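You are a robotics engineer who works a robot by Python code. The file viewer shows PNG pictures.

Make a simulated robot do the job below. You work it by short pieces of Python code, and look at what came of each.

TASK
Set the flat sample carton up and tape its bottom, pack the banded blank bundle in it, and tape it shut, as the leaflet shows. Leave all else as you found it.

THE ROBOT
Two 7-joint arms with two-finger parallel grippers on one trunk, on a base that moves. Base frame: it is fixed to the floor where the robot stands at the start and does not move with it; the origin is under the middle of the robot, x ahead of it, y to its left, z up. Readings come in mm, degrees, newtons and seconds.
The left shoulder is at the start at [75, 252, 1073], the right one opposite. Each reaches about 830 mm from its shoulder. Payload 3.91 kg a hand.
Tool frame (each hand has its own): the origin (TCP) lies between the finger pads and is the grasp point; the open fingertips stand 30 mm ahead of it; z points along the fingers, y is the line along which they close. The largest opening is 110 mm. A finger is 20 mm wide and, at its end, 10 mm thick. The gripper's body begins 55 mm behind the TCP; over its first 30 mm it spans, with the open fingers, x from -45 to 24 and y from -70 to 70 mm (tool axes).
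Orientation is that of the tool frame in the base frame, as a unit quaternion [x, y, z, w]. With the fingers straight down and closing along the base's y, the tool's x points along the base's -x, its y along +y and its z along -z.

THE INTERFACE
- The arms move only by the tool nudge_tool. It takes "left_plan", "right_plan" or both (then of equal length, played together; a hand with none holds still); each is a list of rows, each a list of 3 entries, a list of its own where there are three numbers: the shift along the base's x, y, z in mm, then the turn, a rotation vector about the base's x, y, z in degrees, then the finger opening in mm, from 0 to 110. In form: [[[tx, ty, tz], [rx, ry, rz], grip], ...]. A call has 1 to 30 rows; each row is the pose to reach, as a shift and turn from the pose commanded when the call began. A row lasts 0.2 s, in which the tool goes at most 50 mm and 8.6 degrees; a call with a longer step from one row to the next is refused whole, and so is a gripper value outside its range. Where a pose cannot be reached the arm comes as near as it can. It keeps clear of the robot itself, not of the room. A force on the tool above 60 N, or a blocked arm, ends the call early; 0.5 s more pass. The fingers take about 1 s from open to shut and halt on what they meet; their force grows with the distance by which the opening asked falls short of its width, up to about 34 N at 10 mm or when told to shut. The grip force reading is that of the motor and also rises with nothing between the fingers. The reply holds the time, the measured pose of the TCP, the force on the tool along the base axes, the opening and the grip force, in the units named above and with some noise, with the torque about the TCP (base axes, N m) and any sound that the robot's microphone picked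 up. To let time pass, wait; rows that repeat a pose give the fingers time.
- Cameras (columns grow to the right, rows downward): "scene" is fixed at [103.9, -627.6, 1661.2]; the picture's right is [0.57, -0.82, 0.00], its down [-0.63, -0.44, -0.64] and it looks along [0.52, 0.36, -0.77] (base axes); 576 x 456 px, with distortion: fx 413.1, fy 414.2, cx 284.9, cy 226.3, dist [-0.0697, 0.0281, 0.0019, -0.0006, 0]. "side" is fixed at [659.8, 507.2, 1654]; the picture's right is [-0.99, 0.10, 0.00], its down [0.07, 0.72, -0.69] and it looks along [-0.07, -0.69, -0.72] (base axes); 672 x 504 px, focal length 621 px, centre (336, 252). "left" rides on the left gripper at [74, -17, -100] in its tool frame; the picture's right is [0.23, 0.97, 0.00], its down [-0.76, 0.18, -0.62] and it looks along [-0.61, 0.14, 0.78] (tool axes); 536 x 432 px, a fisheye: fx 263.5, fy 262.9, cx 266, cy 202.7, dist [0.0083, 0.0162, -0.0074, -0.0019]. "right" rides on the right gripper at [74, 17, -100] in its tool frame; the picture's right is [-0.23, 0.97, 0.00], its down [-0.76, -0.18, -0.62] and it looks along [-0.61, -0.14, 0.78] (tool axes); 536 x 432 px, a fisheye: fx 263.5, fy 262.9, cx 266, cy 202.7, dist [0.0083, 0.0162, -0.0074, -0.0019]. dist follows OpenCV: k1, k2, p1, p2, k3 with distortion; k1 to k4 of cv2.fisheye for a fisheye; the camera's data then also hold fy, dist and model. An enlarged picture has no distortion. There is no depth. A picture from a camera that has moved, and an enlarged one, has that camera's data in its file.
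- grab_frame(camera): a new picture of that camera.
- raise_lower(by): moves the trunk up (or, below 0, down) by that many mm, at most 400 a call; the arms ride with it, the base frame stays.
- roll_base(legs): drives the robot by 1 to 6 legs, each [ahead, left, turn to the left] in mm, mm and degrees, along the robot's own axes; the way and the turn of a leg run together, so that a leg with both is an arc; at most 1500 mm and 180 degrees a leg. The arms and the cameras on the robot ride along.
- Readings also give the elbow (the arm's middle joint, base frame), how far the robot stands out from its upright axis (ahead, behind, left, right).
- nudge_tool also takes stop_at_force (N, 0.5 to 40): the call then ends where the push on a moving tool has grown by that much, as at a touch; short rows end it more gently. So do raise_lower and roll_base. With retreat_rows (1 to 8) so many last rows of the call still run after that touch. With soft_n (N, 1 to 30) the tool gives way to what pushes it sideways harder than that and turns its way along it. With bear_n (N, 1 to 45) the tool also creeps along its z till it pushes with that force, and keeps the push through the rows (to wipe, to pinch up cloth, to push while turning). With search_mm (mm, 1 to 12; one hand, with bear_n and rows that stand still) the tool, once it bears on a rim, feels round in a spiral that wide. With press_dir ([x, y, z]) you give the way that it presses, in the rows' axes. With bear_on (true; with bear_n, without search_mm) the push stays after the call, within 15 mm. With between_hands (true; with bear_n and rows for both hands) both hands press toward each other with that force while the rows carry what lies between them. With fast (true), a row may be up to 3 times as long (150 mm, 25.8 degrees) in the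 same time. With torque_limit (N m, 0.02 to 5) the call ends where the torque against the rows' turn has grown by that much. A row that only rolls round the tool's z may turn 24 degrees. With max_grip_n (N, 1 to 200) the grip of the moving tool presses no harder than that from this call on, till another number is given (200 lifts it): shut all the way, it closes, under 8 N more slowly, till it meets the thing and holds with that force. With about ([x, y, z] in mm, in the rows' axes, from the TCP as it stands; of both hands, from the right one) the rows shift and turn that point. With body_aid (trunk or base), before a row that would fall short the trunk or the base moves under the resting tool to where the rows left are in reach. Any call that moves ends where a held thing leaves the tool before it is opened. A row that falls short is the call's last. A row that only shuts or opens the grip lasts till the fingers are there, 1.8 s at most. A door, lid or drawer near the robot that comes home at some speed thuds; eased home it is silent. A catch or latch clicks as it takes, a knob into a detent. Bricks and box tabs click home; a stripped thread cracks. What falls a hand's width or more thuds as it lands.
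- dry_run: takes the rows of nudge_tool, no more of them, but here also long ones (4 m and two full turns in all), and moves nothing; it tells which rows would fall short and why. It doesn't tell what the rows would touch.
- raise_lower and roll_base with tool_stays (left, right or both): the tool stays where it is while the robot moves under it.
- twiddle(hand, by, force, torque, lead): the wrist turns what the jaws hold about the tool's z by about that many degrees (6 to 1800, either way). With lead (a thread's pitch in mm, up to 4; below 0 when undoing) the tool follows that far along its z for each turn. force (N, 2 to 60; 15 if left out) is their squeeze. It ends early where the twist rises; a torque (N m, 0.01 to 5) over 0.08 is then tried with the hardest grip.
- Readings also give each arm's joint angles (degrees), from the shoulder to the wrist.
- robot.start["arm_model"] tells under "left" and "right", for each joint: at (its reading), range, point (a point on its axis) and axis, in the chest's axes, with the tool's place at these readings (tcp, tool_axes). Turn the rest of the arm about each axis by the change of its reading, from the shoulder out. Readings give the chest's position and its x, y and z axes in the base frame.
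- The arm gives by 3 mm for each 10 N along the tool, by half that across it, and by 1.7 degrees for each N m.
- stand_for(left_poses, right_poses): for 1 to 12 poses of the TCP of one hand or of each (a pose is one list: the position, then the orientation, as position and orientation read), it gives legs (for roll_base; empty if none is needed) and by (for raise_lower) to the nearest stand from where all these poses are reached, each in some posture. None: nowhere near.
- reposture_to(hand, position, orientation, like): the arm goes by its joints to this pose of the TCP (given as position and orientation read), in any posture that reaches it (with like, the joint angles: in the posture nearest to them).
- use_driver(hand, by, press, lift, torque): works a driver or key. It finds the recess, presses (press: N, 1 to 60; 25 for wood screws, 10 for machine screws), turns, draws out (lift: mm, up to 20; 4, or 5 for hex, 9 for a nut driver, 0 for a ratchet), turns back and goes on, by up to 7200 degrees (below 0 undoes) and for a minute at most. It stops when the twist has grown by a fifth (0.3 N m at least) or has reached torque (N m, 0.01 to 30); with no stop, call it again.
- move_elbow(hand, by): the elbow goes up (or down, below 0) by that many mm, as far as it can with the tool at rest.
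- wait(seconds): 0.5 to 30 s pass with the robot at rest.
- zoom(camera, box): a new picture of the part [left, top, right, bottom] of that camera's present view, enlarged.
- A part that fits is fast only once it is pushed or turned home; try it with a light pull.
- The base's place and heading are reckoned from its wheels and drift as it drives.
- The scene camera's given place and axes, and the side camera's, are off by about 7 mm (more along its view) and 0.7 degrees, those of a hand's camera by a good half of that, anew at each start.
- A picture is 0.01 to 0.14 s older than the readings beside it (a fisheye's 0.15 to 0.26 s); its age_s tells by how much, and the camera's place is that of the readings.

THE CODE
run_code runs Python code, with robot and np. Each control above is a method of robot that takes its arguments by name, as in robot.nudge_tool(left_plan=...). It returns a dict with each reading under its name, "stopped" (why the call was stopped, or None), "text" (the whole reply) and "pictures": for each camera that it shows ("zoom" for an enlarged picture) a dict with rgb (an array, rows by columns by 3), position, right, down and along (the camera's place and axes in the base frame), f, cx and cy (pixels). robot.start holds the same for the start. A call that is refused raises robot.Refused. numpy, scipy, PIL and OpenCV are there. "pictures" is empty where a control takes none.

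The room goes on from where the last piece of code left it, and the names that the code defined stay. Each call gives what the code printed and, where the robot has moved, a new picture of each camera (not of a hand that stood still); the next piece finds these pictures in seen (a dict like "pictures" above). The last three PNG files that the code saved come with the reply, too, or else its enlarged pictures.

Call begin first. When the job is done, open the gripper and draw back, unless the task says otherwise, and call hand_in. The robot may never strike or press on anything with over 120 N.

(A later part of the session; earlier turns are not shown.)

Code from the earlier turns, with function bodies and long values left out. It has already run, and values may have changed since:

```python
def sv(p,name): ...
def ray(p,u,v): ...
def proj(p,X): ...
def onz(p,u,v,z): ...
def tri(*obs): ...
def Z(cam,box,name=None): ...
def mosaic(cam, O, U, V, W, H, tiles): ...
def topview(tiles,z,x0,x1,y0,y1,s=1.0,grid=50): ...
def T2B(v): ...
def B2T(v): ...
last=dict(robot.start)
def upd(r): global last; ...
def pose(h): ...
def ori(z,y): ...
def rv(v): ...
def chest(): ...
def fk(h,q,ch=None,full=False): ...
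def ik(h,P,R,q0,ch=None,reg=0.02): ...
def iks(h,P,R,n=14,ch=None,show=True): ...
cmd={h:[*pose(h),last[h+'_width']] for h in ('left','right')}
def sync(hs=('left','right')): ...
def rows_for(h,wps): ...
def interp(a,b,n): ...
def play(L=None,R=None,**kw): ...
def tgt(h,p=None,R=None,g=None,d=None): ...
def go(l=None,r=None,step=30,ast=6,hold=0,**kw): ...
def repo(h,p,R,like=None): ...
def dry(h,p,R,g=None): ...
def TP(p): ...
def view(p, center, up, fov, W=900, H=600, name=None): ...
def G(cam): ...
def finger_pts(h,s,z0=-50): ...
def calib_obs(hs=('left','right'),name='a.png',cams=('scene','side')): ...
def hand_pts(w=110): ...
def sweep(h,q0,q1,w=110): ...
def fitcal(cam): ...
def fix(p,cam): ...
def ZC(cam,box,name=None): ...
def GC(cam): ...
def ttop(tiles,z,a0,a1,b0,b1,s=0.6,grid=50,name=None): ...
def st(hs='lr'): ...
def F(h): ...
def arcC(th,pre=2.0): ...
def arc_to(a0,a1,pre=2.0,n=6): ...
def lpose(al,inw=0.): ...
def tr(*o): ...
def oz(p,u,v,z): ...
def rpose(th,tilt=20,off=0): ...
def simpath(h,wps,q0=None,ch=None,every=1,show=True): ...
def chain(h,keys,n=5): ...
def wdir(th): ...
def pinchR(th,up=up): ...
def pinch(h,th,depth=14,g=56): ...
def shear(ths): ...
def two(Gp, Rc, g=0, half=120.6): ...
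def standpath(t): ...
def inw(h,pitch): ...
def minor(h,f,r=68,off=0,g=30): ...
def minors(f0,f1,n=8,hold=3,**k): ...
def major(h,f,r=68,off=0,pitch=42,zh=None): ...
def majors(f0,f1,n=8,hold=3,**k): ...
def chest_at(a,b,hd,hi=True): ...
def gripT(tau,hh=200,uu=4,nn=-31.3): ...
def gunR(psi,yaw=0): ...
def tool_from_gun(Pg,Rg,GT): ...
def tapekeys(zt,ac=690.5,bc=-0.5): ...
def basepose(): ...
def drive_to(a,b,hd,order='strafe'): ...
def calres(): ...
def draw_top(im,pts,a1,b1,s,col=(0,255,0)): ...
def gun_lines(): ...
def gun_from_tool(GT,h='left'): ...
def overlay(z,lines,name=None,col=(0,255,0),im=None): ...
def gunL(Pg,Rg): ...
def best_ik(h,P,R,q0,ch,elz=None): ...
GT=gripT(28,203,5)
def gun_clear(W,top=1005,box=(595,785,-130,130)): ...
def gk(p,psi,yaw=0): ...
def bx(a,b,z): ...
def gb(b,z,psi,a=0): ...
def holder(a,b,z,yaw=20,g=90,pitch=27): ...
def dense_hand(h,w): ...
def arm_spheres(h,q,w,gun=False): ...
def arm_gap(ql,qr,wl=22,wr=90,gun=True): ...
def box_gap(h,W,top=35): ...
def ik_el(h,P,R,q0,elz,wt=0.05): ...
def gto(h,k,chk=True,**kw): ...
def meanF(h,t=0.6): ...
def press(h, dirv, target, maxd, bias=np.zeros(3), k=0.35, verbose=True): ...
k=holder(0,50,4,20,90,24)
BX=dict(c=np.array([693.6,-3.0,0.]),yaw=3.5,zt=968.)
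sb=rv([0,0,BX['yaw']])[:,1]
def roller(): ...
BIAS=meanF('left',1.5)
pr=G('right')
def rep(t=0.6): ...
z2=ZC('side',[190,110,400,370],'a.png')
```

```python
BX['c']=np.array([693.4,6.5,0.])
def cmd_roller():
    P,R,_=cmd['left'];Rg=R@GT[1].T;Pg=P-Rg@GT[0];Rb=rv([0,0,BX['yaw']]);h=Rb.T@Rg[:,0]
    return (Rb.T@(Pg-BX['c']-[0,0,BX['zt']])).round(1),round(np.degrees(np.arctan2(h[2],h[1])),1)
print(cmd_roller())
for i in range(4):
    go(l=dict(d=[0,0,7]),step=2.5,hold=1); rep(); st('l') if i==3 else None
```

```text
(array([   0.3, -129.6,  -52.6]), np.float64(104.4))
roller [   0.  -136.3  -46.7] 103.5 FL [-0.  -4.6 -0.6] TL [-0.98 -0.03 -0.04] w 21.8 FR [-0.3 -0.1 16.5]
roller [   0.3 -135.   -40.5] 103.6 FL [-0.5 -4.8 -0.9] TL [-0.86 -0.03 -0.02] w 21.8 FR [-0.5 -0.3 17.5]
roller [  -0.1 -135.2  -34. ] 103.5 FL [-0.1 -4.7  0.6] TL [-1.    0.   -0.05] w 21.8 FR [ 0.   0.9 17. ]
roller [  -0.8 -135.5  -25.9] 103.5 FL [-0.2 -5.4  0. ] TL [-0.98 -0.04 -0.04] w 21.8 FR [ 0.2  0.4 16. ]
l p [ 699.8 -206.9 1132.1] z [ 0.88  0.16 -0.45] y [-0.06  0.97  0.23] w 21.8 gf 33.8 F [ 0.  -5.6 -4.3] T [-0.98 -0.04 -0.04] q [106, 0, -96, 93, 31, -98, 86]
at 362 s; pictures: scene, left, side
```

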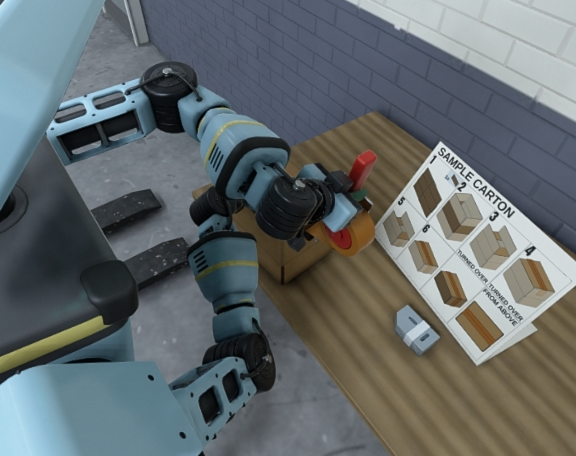

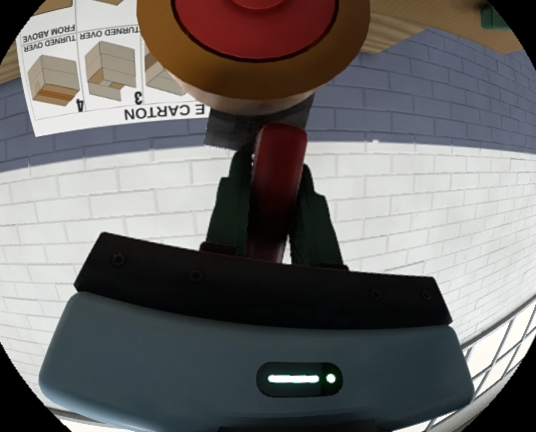

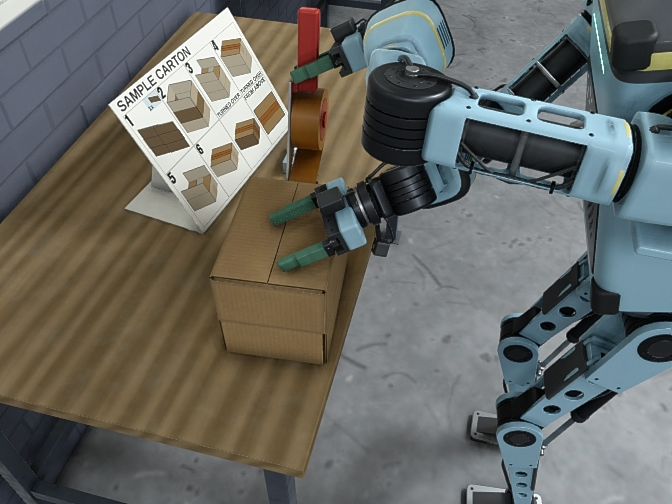

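```python
z=ZC('scene',[270,215,366,291]);Pg,Rg=gun_from_tool(GT)
overlay(z,gunL(Pg,Rg)[:2]+[[bx(-24,-122.5,-52),bx(24,-122.5,-52),bx(24,-122.5,0),bx(-24,-122.5,0),bx(-24,-122.5,-52)]],'a.png')
```

```text
at 362 s; pictures: a.png
```

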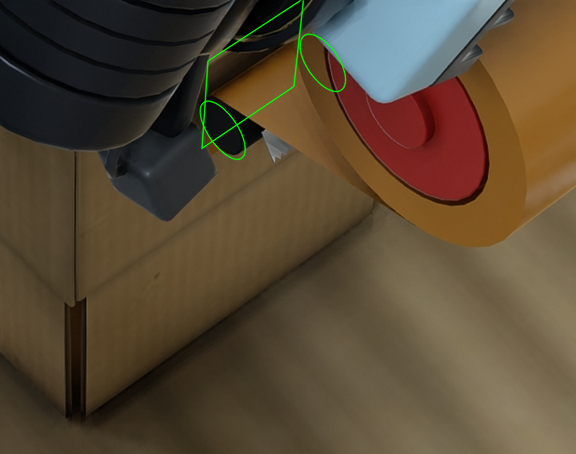

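```python
go(l=dict(d=[0,0,20]),step=2.5); print('moving',F('left'),B2T(last['left_torque'])); rep()
z=ZC('scene',[270,205,366,281],'a.png')
ZC('side',[260,130,360,205],'b.png');
```

```text
moving [-0.3 -5.7 -4.6] [-0.96 -0.06 -0.03]
roller [  -1.3 -134.9   -5.4] 103.5 FL [ 0.2 -4.4 -0.5] TL [-0.97 -0.04 -0.03] w 21.8 FR [ 0.3 -0.1 16.9]
at 364 s; pictures: scene, left, side, a.png, b.png
```

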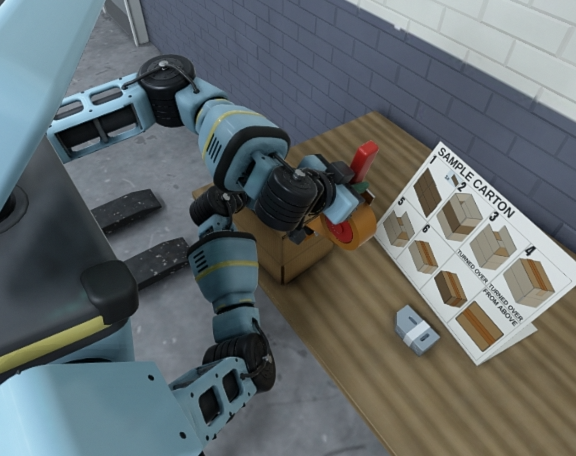

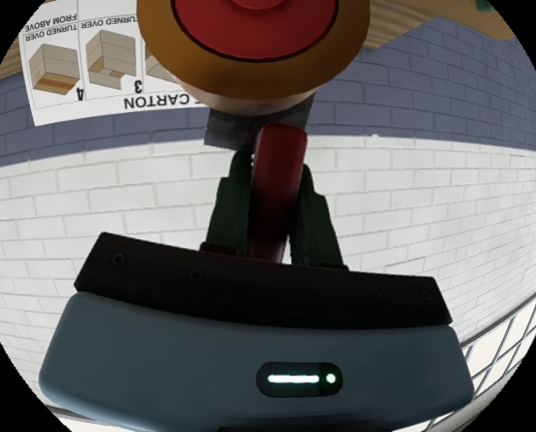

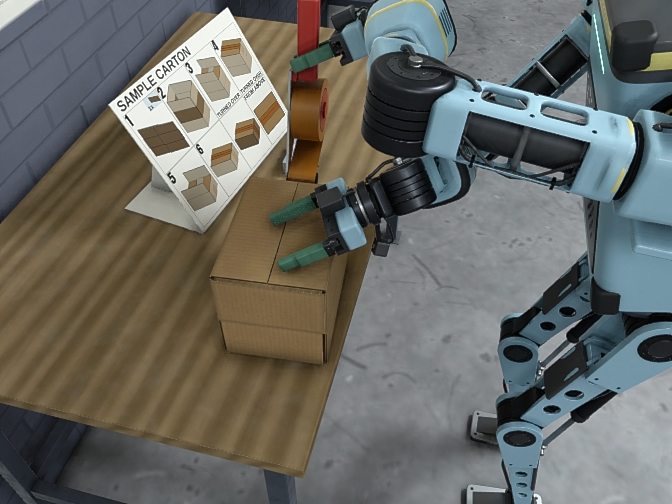

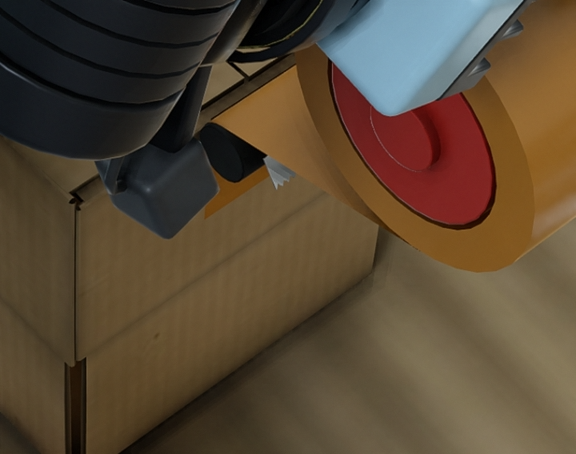

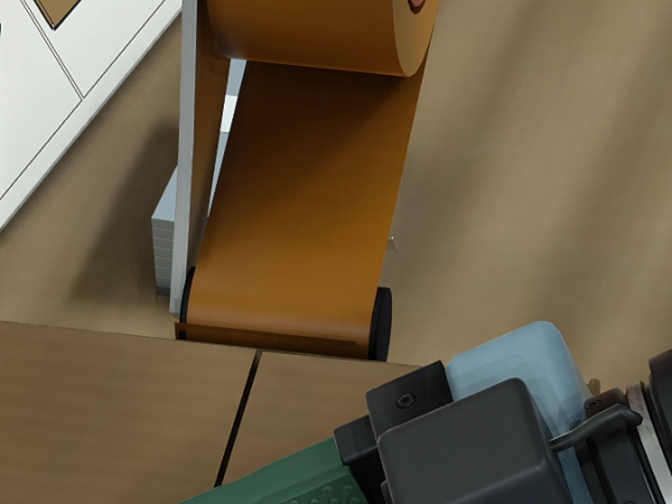

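```python
print(cmd_roller())
W=[]
for al in np.linspace(0,90,10):
    t=np.radians(al)
    W.append(gb(-122.5-12.5*np.cos(t)+5.4*np.cos(t),-2+12.5*np.sin(t)-1.5*np.sin(t),104.4,0.3+1.2*al/90))
play(L=W[:5]+[W[4]]); rep()
play(L=W[5:]+[W[-1]]); rep()
play(L=interp(W[-1],gb(-110,10,103,1.5),5)+[gb(-110,10,103,1.5)]); rep()
ZC('side',[250,130,360,213],'b.png');ZC('scene',[270,195,366,271],'a.png');
```

```text
(array([   0.3, -129.6,   -4.6]), np.float64(104.4))
roller [   0.7 -126.8    4.2] 104.9 FL [ 0.8 -2.6  3.3] TL [-0.24 -0.02 -0.03] w 21.8 FR [-0.3  0.5 17.3]
roller [   2.3 -120.4   10.7] 105.4 FL [-0.  -0.1  1.5] TL [ 0.05 -0.    0.  ] w 21.8 FR [ 0.8 -0.6 15.8]
roller [   0.3 -107.4   10.7] 104.2 FL [ 0.  -0.5  1.7] TL [0.14 0.06 0.01] w 21.8 FR [-0.5 -0.2 16.6]
at 370 s; pictures: scene, left, side, b.png, a.png
```

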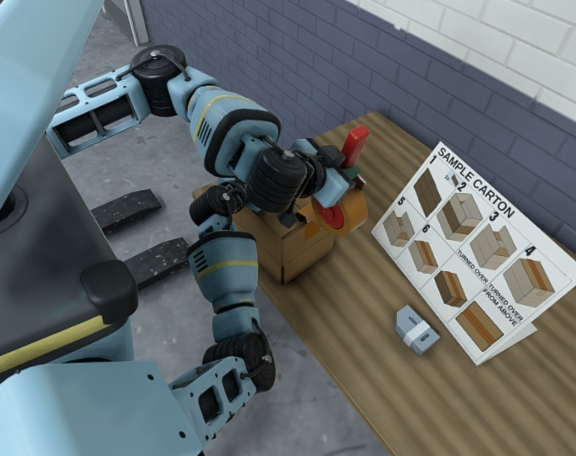

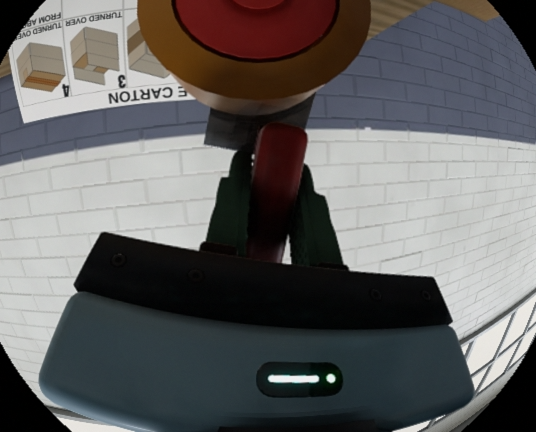

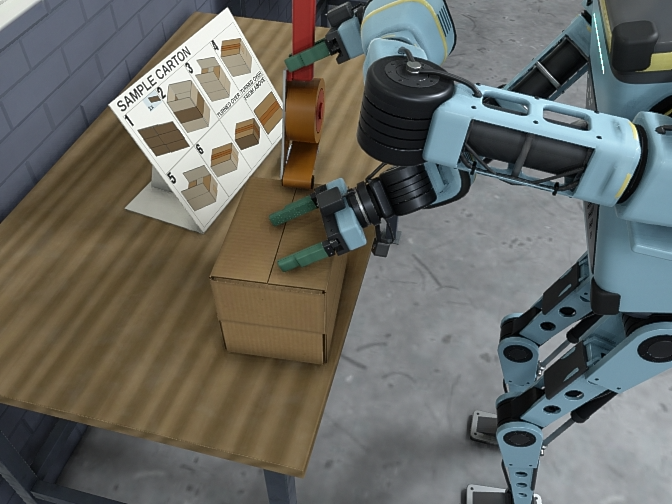

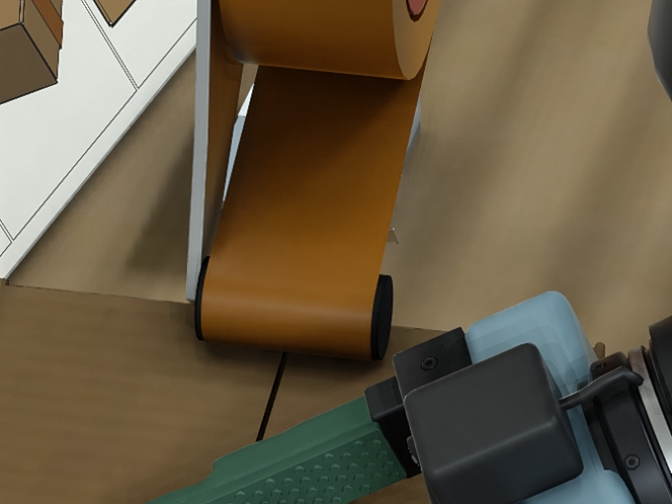

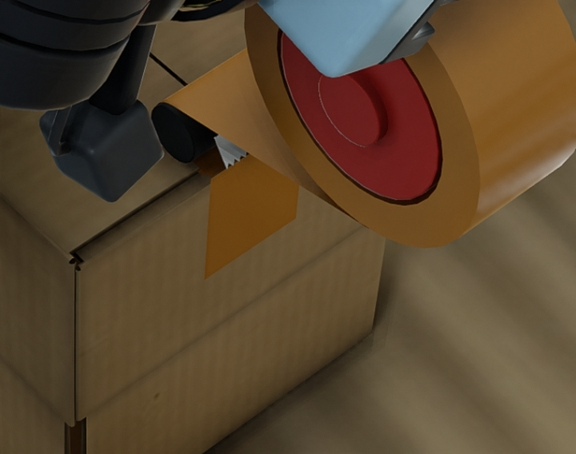

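```python
play(L=[gb(-110,8,103,1.5)]*2); rep()
play(L=[gb(-110,6.5,103,1.5)]*2); rep()
def roll_to(b,z,psi,a=1.5,step=4,hold=1):
    (a0,b0,z0),p0=cmd_roller();n=max(1,int(np.ceil(max(np.hypot(b-b0,z-z0)/step,abs(psi-p0)/2.0))))
    W=[gb(b0+(b-b0)*k/n,z0+(z-z0)*k/n,p0+(psi-p0)*k/n,a0+(a-a0)*k/n) for k in range(1,n+1)]
    return play(L=W+[W[-1]]*hold)
roll_to(-92,6.5,102);rep(); print(arm_gap(last['left_joint angles'],last['right_joint angles']))
roll_to(-74,6.5,101);rep(); print(arm_gap(last['left_joint angles'],last['right_joint angles']))
ZC('side',[250,130,360,213],'b.png');ZC('scene',[260,185,356,261],'a.png');
```

```text
roller [   0.1 -106.4   10.7] 104.4 FL [-0.6  0.4  4.3] TL [ 0.26  0.06 -0.03] w 21.8 FR [ 1.7  0.7 17.2]
roller [   1.2 -104.5   10.3] 104.9 FL [ 0.  -0.1  7.4] TL [ 0.54 -0.   -0.03] w 21.8 FR [ 0.7 -0.4 16.7]
roller [ -0.8 -86.8  10. ] 103.7 FL [-0.  -0.4  8.1] TL [0.47 0.01 0.  ] w 21.8 FR [ 1.3 -0.1 16.7]
(35, array([672., -70., 982.,   0.]), array([643., -50., 986.,   0.]))
roller [  0.6 -70.    9.6] 102.8 FL [ 0.2 -1.7  8.3] TL [ 0.4   0.02 -0.01] w 21.8 FR [-0.   0.3 16.6]
(28, array([671., -54., 985.,   0.]), array([643., -50., 986.,   0.]))
at 376 s; pictures: scene, left, side, b.png, a.png
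```

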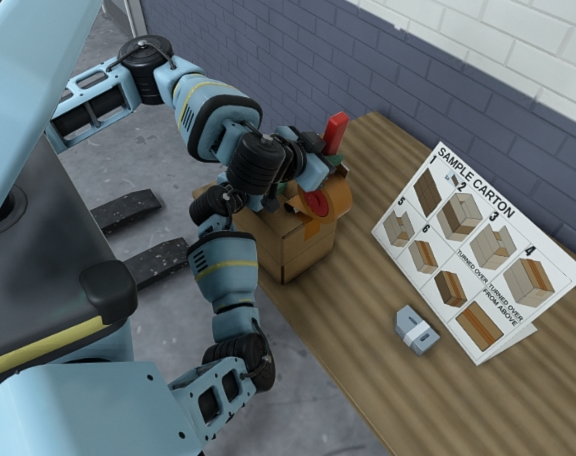

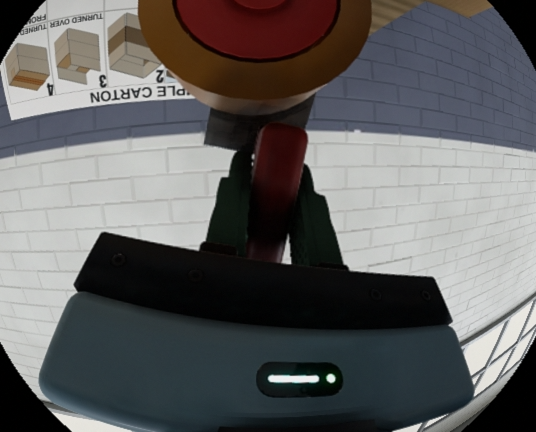

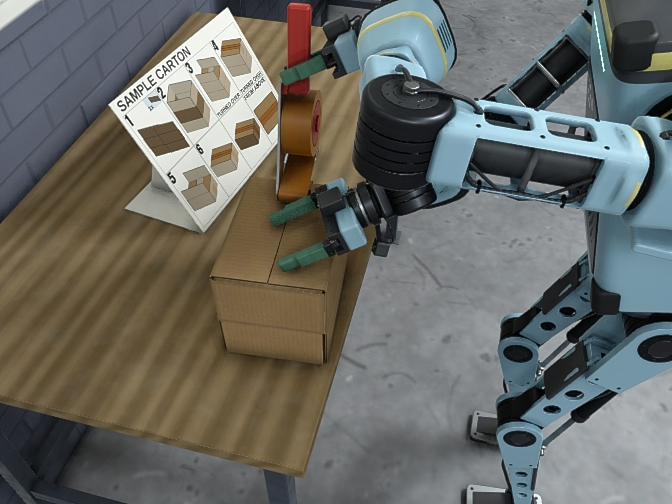

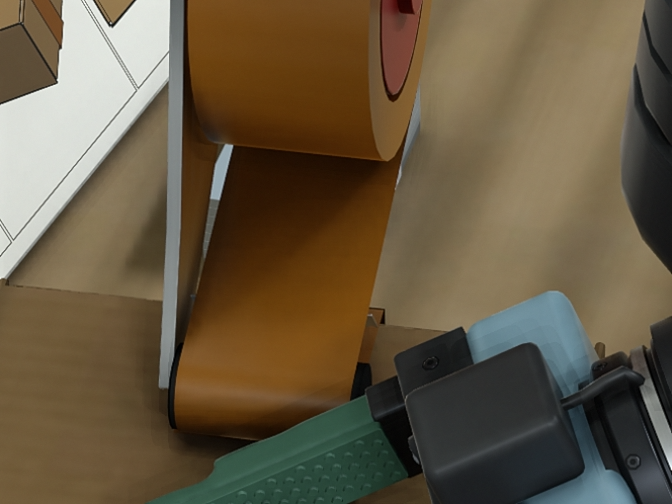

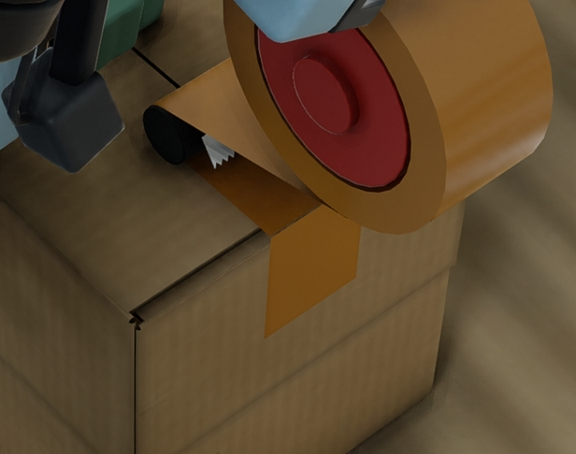

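```python
go(r=dict(d=[0,0,18]),step=5,hold=1); rep()
k=holder(-63,10,10,12,70,24); gto('right',k,chk=False,step=10,hold=1)
k=holder(-63,10,-2,12,70,24); gto('right',k,chk=False,step=4,hold=1)
press('right',[0,0,-1],16,14,k=0.3); rep(); print(arm_gap(last['left_joint angles'],last['right_joint angles'],22,70))
z2=ZC('side',[190,110,400,370],'a.png')
ttop([z2],966,570,830,-160,160,s=0.45,grid=20,name='b.png');
```

```text
roller [  0.8 -69.1  10.8] 102.9 FL [-0.8 -0.4  8.4] TL [0.52 0.05 0.02] w 21.8 FR [-0.5 -0.5  0.5]
  press right 0 f 8.2 [606.4   6.8 989.9]
  press right 2.3 f 13.6 [605.2   7.1 989.1]
  press right 3.1 f 13.3 [605.2   7.1 989.1]
  press right 3.9 f 15.5 [605.3   7.9 989.7]
roller [  1.2 -68.4  10.8] 103.0 FL [-0.2  0.6  8.8] TL [0.53 0.03 0.  ] w 21.8 FR [ 0.5 -0.2 15.2]
(31, array([671., -51., 981.,   0.]), array([649., -29., 987.,   0.]))
at 388 s; pictures: scene, right, side, a.png, b.png
```

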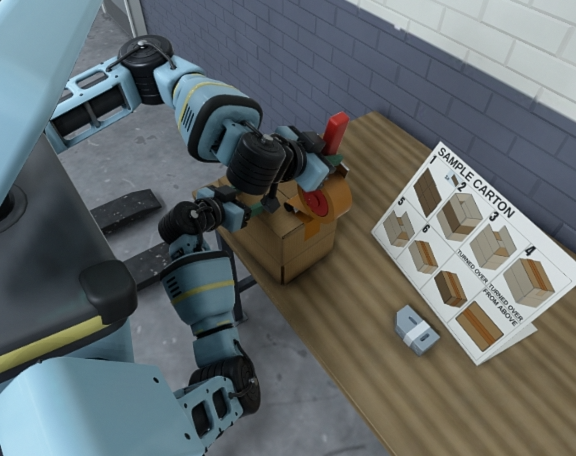

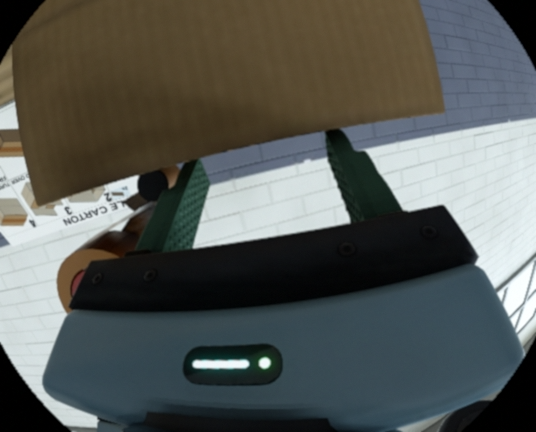

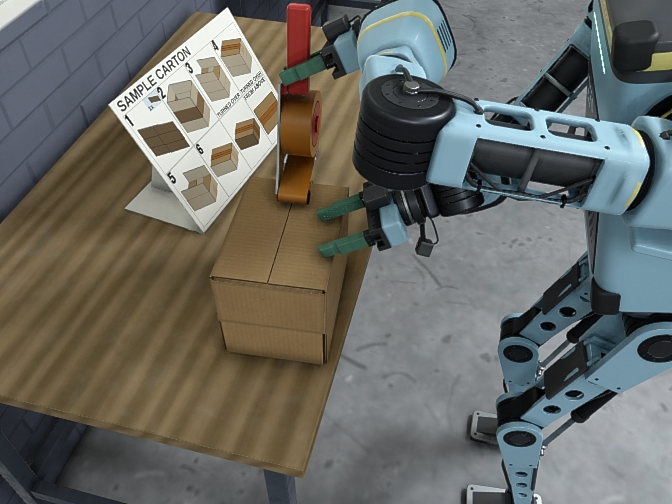

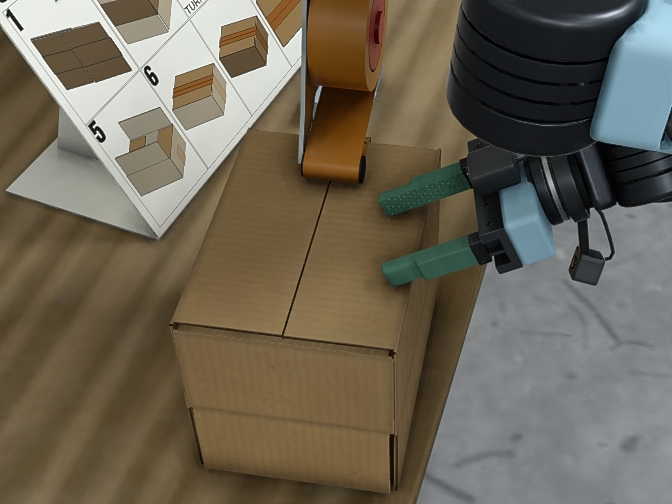

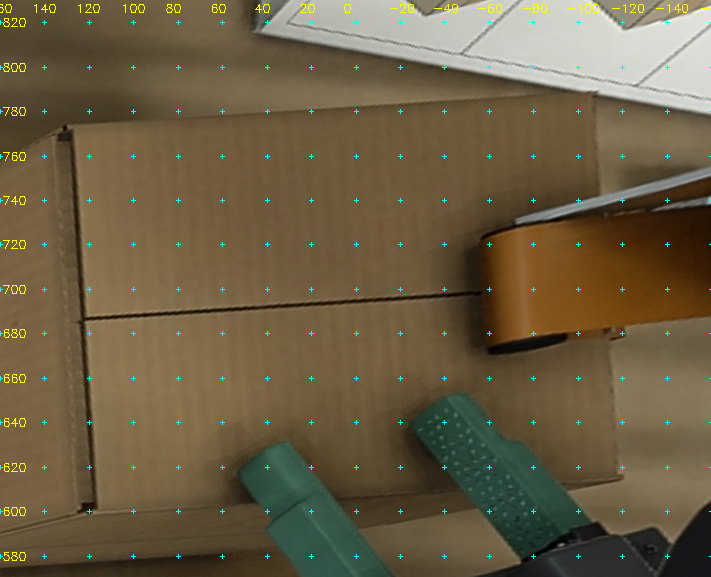

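```python
zc=6.5
def fz(): return (B2T(last['left_wrist_force'])-[0.2,-0.2,-4.3])[2]
for b,psi in ((-45,97),(-15,92),(15,87),(45,82),(70,76),(90,68)):
    ok=roll_to(b,zc,psi); rep()
    if not ok: break
    zc+=float(np.clip((fz()-7.5)*0.3,-1.5,1.5))
st('l'); print(zc,arm_gap(last['left_joint angles'],last['right_joint angles'],22,70))
ZC('scene',[220,140,350,270],'a.png');
```

```text
roller [ -0.3 -39.   11.3] 98.5 FL [ 0.4 -1.2  9.2] TL [ 0.37  0.03 -0.02] w 21.8 FR [ 0.2 -0.2 15.2]
roller [  2.  -11.1  11. ] 93.3 FL [-0.7 -0.2 10.6] TL [0.26 0.06 0.02] w 21.8 FR [ 1.  -0.3 16.3]
roller [ 0.6 18.7 10. ] 88.3 FL [-0.2 -1.2 10.1] TL [ 0.2 -0.   0. ] w 21.8 FR [ 0.1 -0.4 16.6]
roller [ 0.3 48.3 12.4] 83.1 FL [ 0.3 -0.8  7.7] TL [ 0.04 -0.05 -0.01] w 21.8 FR [ 0.1 -0.2 15.3]
roller [-0.3 70.3 10.9] 76.5 FL [ 0.7 -0.8  8.8] TL [-0.24 -0.07  0.02] w 21.8 FR [-0.2 -0.2 15.5]
roller [ 1.  90.9 12. ] 68.2 FL [-0.3 -0.7  6.9] TL [-0.24  0.05  0.  ] w 21.8 FR [-0.2  0.  16.2]
l p [ 679.7  143.1 1180.1] z [ 0.89 -0.11 -0.43] y [-0.06  0.93 -0.37] w 21.8 gf 34.2 F [-0.1 -0.9  2.6] T [-0.24  0.05  0.  ] q [100, 71, -81, 128, 38, -57, 89]
8.99 (44, array([663.,  83., 981.,   0.]), array([624.,  61., 986.,   0.]))
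at 402 s; pictures: scene, left, side, a.png
```

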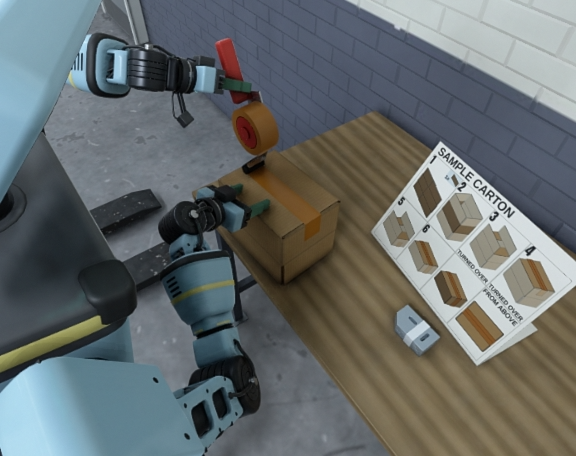

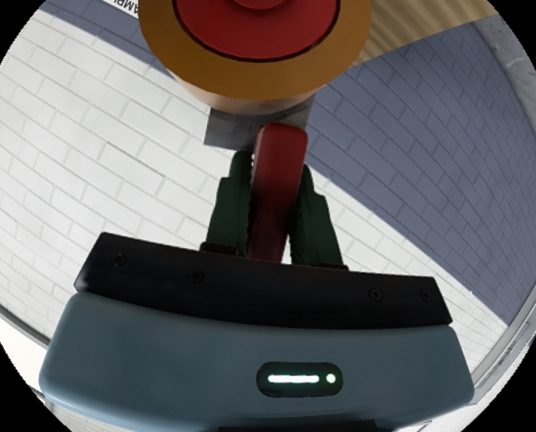

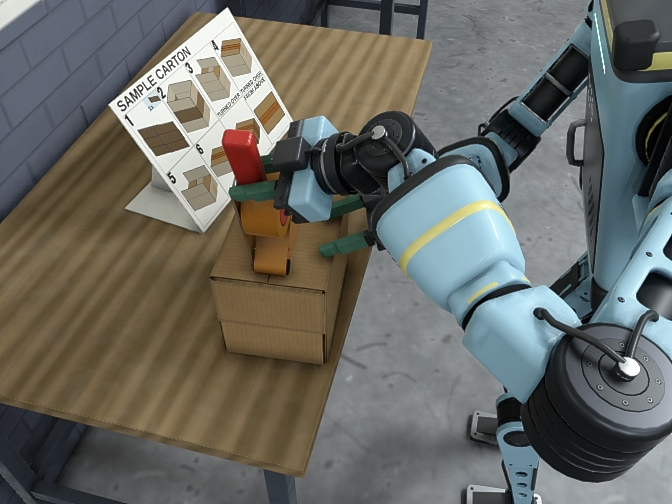

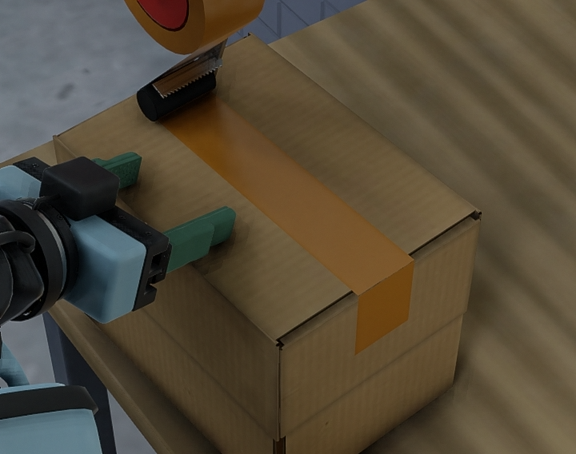

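```python
def endpath(zleg=-72,pen=3.5):
    K=[(105,9,60),(116,8.5,50)]
    for al in np.linspace(0,90,7):
        t=np.radians(al);K.append((122.5+(12.5-pen)*np.sin(t),-4+(12.5-1.5*np.cos(t)-pen*np.sin(t)*0.5)*np.cos(t),46-14*al/90))
    for z in np.linspace(-10,zleg,8): K.append((135-pen,z,31))
    return K
K=endpath()
print(B2T(last['left_elbow']))
simpath('left',[gb(b,z,p,1.5) for b,z,p in K]+[gb(136,-72,55,1.5),gb(140,-72,70,1.5)],every=3);
```

```text
[ 315.4   402.99 1233.  ]
0 e0 m19 [97, 78, -82, 125, 41, -43, 89] el [ 272.  417. 1231.]
3 e0 m28 [92, 88, -86, 116, 49, -17, 89] el [ 220.  428. 1231.]
6 e0 m32 [90, 89, -89, 112, 58, -6, 85] el [ 212.  429. 1229.]
9 e0 m37 [96, 89, -100, 107, 51, 3, 95] el [ 213.  429. 1227.]
12 e0 m38 [89, 87, -98, 106, 69, 7, 75] el [ 221.  428. 1222.]
15 e0 m40 [86, 85, -99, 104, 75, 11, 69] el [ 230.  426. 1216.]
18 e0 m20 [89, 76, -85, 124, 25, -45, 92] el [ 283.  413. 1213.]
at 402 s; pictures: none, as the robot has not moved
```

```python
for b,z,p in K[:2]:
    roll_to(b,z,p); rep()
for i,(b,z,p) in enumerate(K[2:10]):
    roll_to(b,z,p,step=3,hold=1 if i%2 else 0)
    if i%2: rep()
st('l')
ZC('side',[200,230,330,340],'a.png');
```

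```text
roller [ -1.2 104.5  11.5] 60.0 FL [ 0.5 -0.1  9.2] TL [-0.53 -0.02  0.05] w 21.8 FR [ 0.5  0.8 15.2]
roller [ -0.7 112.7  13.1] 49.3 FL [-1.7 -0.   9.5] TL [-0.69  0.04 -0.09] w 21.8 FR [-0.1  0.5 16.6]
roller [  1.  131.9  -0.3] 45.9 FL [-1.2  3.   0.9] TL [ 0.62  0.07 -0.01] w 21.8 FR [-0.1  0.2 15.1]
roller [  3.  132.4   0.2] 40.1 FL [-0.3  2.4  1.4] TL [0.53 0.03 0.05] w 21.8 FR [ 0.3  1.  16.4]
roller [  1.2 133.8  -4.6] 35.4 FL [-0.9  1.   0.3] TL [ 0.58  0.06 -0.02] w 21.8 FR [ 0.3 -0.3 17. ]
roller [  2.4 133.2  -7.9] 31.0 FL [0.6 5.3 6.6] TL [0.06 0.07 0.01] w 21.8 FR [-0.1  1.  17.4]
l p [ 671.4  296.6 1091.5] z [ 0.91 -0.34 -0.24] y [-0.03  0.51 -0.86] w 21.8 gf 33.9 F [0.8 5.1 2.3] T [0.06 0.07 0.01] q [84, 89, -88, 108, 55, 3, 91]
at 417 s; pictures: scene, left, side, a.png
```

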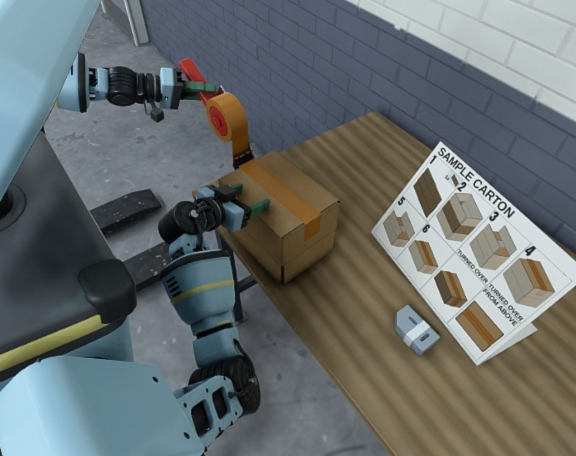

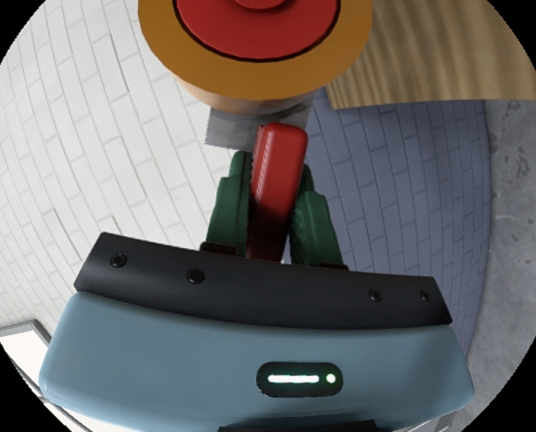

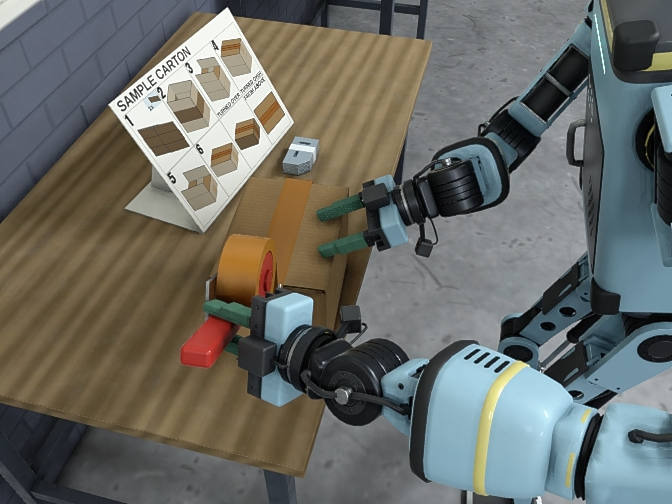

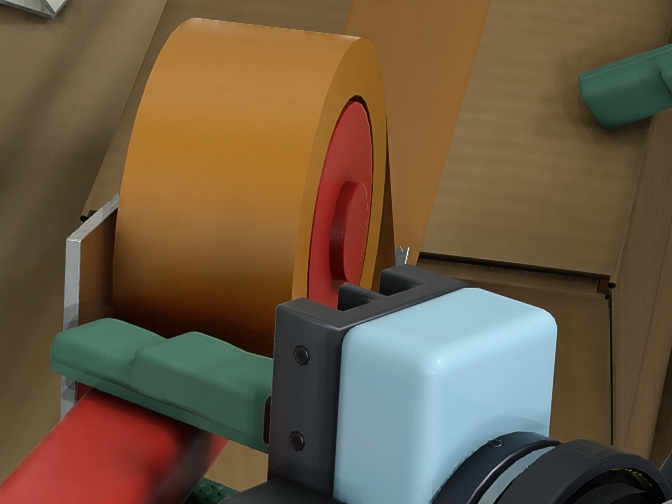

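```python
print(cmd_roller())
for z in (-15,-21,-28):
    roll_to(132,z,31,step=3); rep()
    if fz()>9: break
ZC('scene',[200,120,296,196],'a.png');
```

```text
(array([  1.5, 131.5, -10. ]), np.float64(31.0))
roller [  1.8 132.9  -9.7] 30.3 FL [-0.7 10.2 12.4] TL [-0.39  0.1  -0.09] w 21.8 FR [ 0.7  0.  16.8]
at 418 s; pictures: scene, left, side, a.png
```

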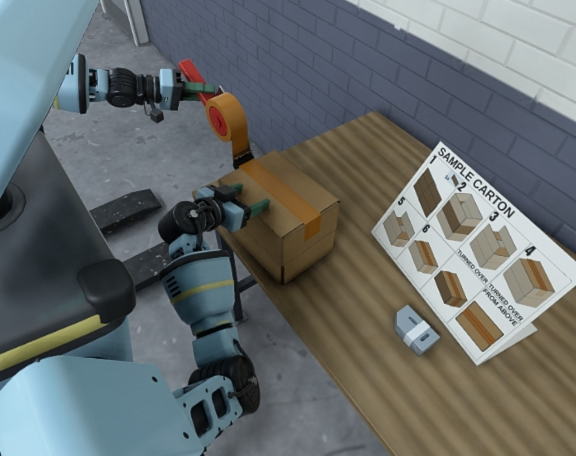

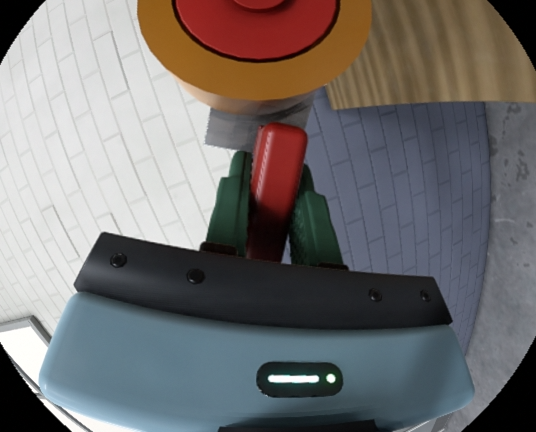

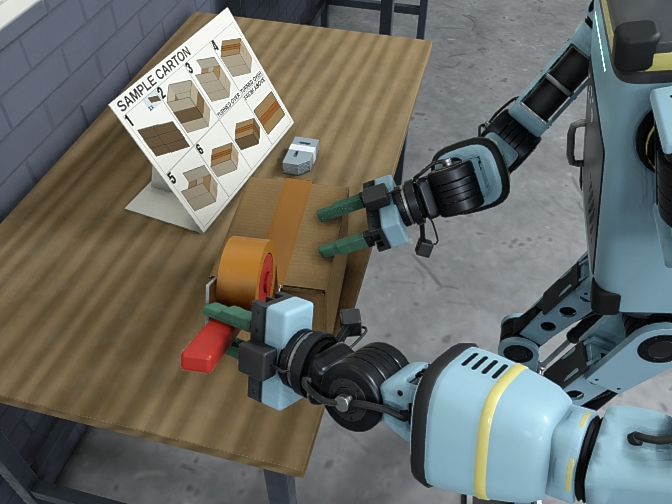

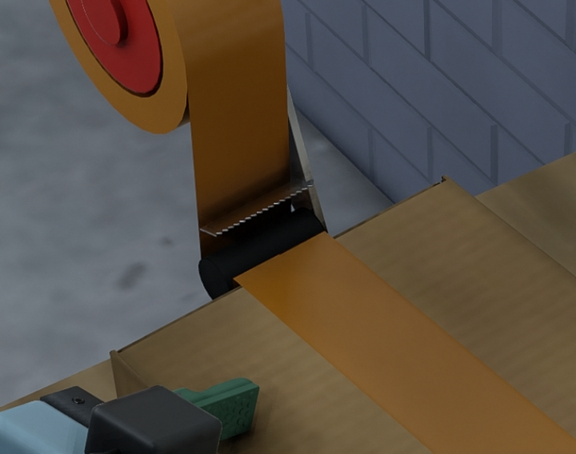

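```python
roll_to(133,-11,31,step=3); rep()
roll_to(136,-11,31,step=3); rep()
roll_to(138,-13,31,step=3); rep()
roll_to(138,-17,31,step=3); rep()
ZC('scene',[200,120,296,196],'a.png');
```

```text
roller [  2.7 133.9  -7.7] 31.0 FL [-0.5  6.6  8.2] TL [-0.01  0.09 -0.06] w 21.8 FR [ 0.7 -0.5 14.8]
roller [  2.5 134.9  -8.9] 30.5 FL [-0.5  1.8  6.5] TL [-0.39  0.   -0.03] w 21.8 FR [ 0.2  0.6 16. ]
roller [  2.5 140.3 -15.4] 31.8 FL [-0.9 -0.6  0.1] TL [0.32 0.08 0.  ] w 21.8 FR [-0.1  0.4 16.8]
roller [  2.2 141.  -19.5] 31.9 FL [-0.5  0.3  0.1] TL [0.34 0.03 0.02] w 21.8 FR [ 0.3 -0.1 16.4]
at 423 s; pictures: scene, left, side, a.png
```

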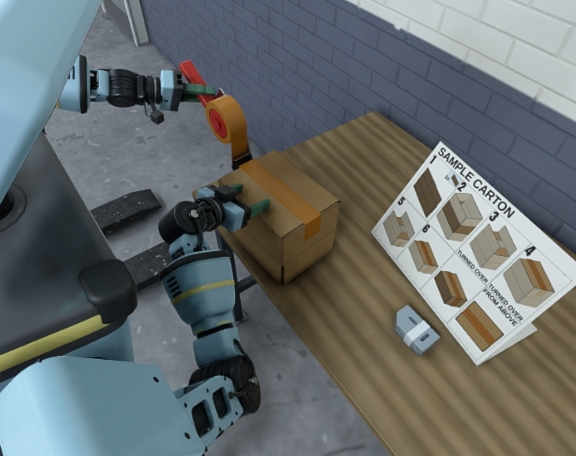

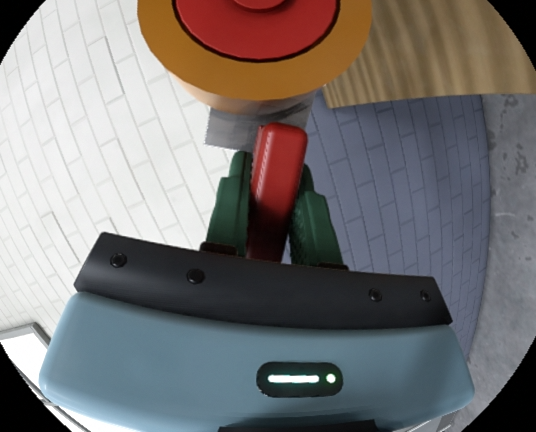

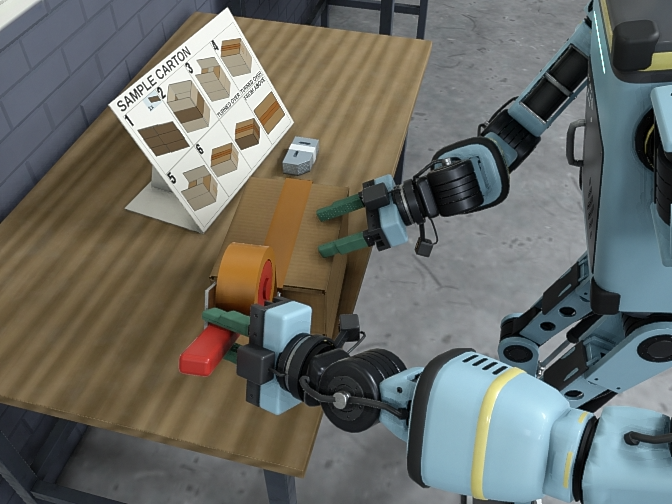

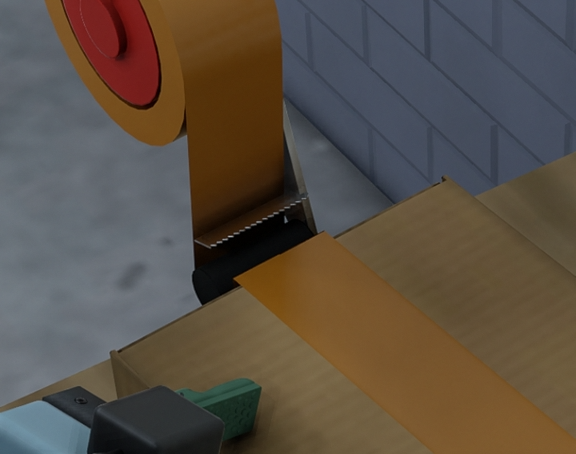

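```python
def fb(): return (B2T(last['left_wrist_force'])-[0.2,-0.2,-4.3])[1]
bc_=138
for i in range(6):
    bc_-=2; roll_to(bc_,-19,31,step=3); rep()
    if fb()>3.5: break
for z in (-25,-32,-40):
    roll_to(bc_,z,31,step=3); rep()
    if fz()>6: break
    bc_+=float(np.clip((fb()-4.5)*0.5,-1.5,1.5))
print(cmd_roller())
```

```text
roller [  0.1 137.8 -19.6] 31.7 FL [-0.7 -0.7  0.6] TL [ 0.32  0.02 -0.02] w 21.8 FR [-0.4 -0.7 16.9]
roller [  0.6 134.8 -20.6] 31.7 FL [-0.2  0.8 -0.2] TL [0.35 0.05 0.01] w 21.8 FR [ 0.1 -0.1 17.3]
roller [  1.4 135.2 -20.3] 31.8 FL [-0.7  1.3  0.3] TL [0.43 0.02 0.01] w 21.8 FR [-0.4  0.4 16.7]
roller [  2.7 135.1 -21.3] 32.1 FL [-0.1  3.1  0.9] TL [0.61 0.04 0.07] w 21.8 FR [ 1.   0.  16.7]
roller [  1.5 134.6 -21.1] 32.3 FL [-1.2  3.1  1.5] TL [0.73 0.08 0.09] w 21.8 FR [-0.5  0.5 16.6]
roller [  2.2 134.9 -21.6] 32.7 FL [-0.9  6.   2. ] TL [0.8  0.04 0.11] w 21.8 FR [-0.3 -0.5 17. ]
roller [  1.9 135.2 -28.7] 32.5 FL [-1.2  5.2  1. ] TL [0.8  0.1  0.05] w 21.8 FR [ 0.8 -0.1 16.2]
roller [  2.6 133.4 -35.3] 32.5 FL [-1.7  3.6  1.3] TL [0.74 0.1  0.  ] w 21.8 FR [-1.4  0.  17.5]
roller [  3.2 133.4 -44.2] 32.5 FL [-0.5  6.3  3. ] TL [0.79 0.05 0.01] w 21.8 FR [ 0.6 -1.2 16.9]
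(array([  1.5, 125.9, -40. ]), np.float64(31.0))
at 434 s; pictures: scene, left, side
```

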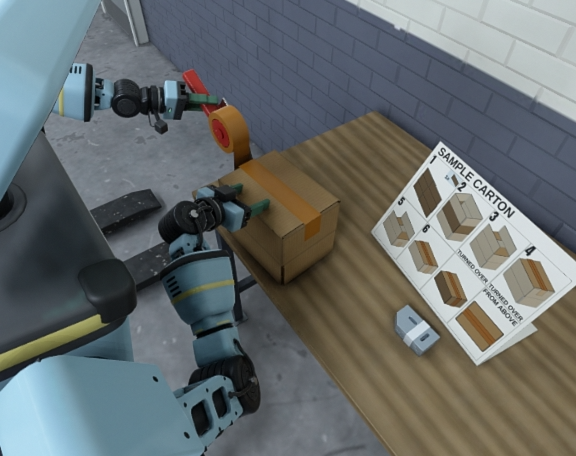

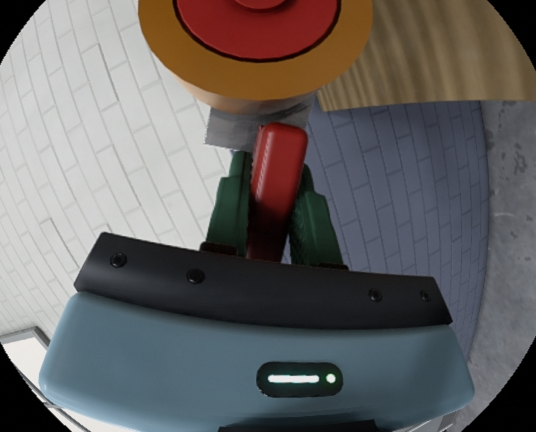

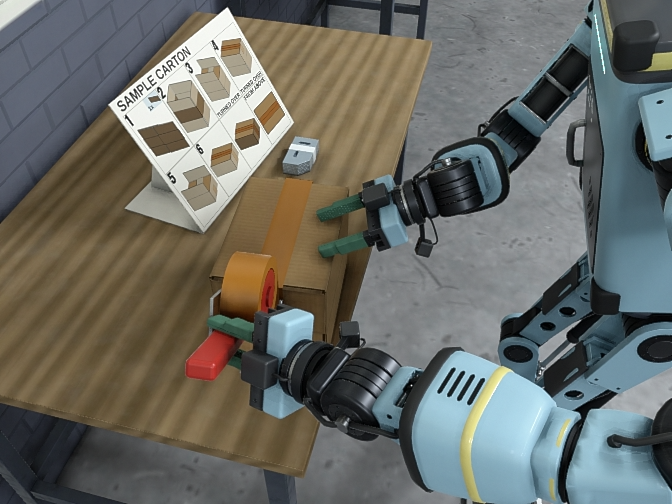

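```python
for z in (-50,-61,-72):
    roll_to(bc_,z,31,step=3); rep()
    bc_+=float(np.clip((fb()-4.5)*0.5,-1.5,1.5))
print(cmd_roller())
def snd():
    ex=[l for l in last['text'].split('\n') if not l.startswith(('clock','left_','right_','trunk travel','robot x','stands out','chest ','at ')) and 'joints allow a turn' not in l]
    if ex: print('  >>',ex)
for psi in (37,43,47):
    roll_to(bc_+1,-72,psi); snd(); rep()
ZC('side',[200,250,330,350],'a.png');ZC('scene',[200,120,296,196],'b.png');
```

```text
roller [  2.8 134.8 -53.5] 32.3 FL [-0.6  5.   2. ] TL [ 0.76  0.05 -0.02] w 21.8 FR [ 0.3 -0.2 16.2]
roller [  3.4 134.1 -65. ] 32.3 FL [-0.3  4.8  1.2] TL [0.72 0.02 0.03] w 21.8 FR [ 0.3  0.3 16.5]
roller [  3.6 133.8 -74.4] 32.3 FL [0.3 5.  1.9] TL [0.68 0.02 0.06] w 21.8 FR [ 0.1  0.8 17.1]
(array([  1.5, 127.2, -72. ]), np.float64(31.0))
roller [  2.3 134.6 -75.8] 38.0 FL [-0.3  2.3  0.1] TL [ 0.72 -0.03  0.05] w 21.8 FR [-0.4 -0.1 16. ]
roller [  2.9 134.4 -77.9] 44.1 FL [0.4 2.7 0.3] TL [0.84 0.07 0.06] w 21.8 FR [-0.2 -0.3 16.5]
roller [  4.6 134.5 -77.1] 48.2 FL [-0.9  6.1  0.8] TL [ 0.72  0.08 -0.09] w 21.8 FR [-0.6 -0.6 16.1]
at 444 s; pictures: scene, left, side, a.png, b.png
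```

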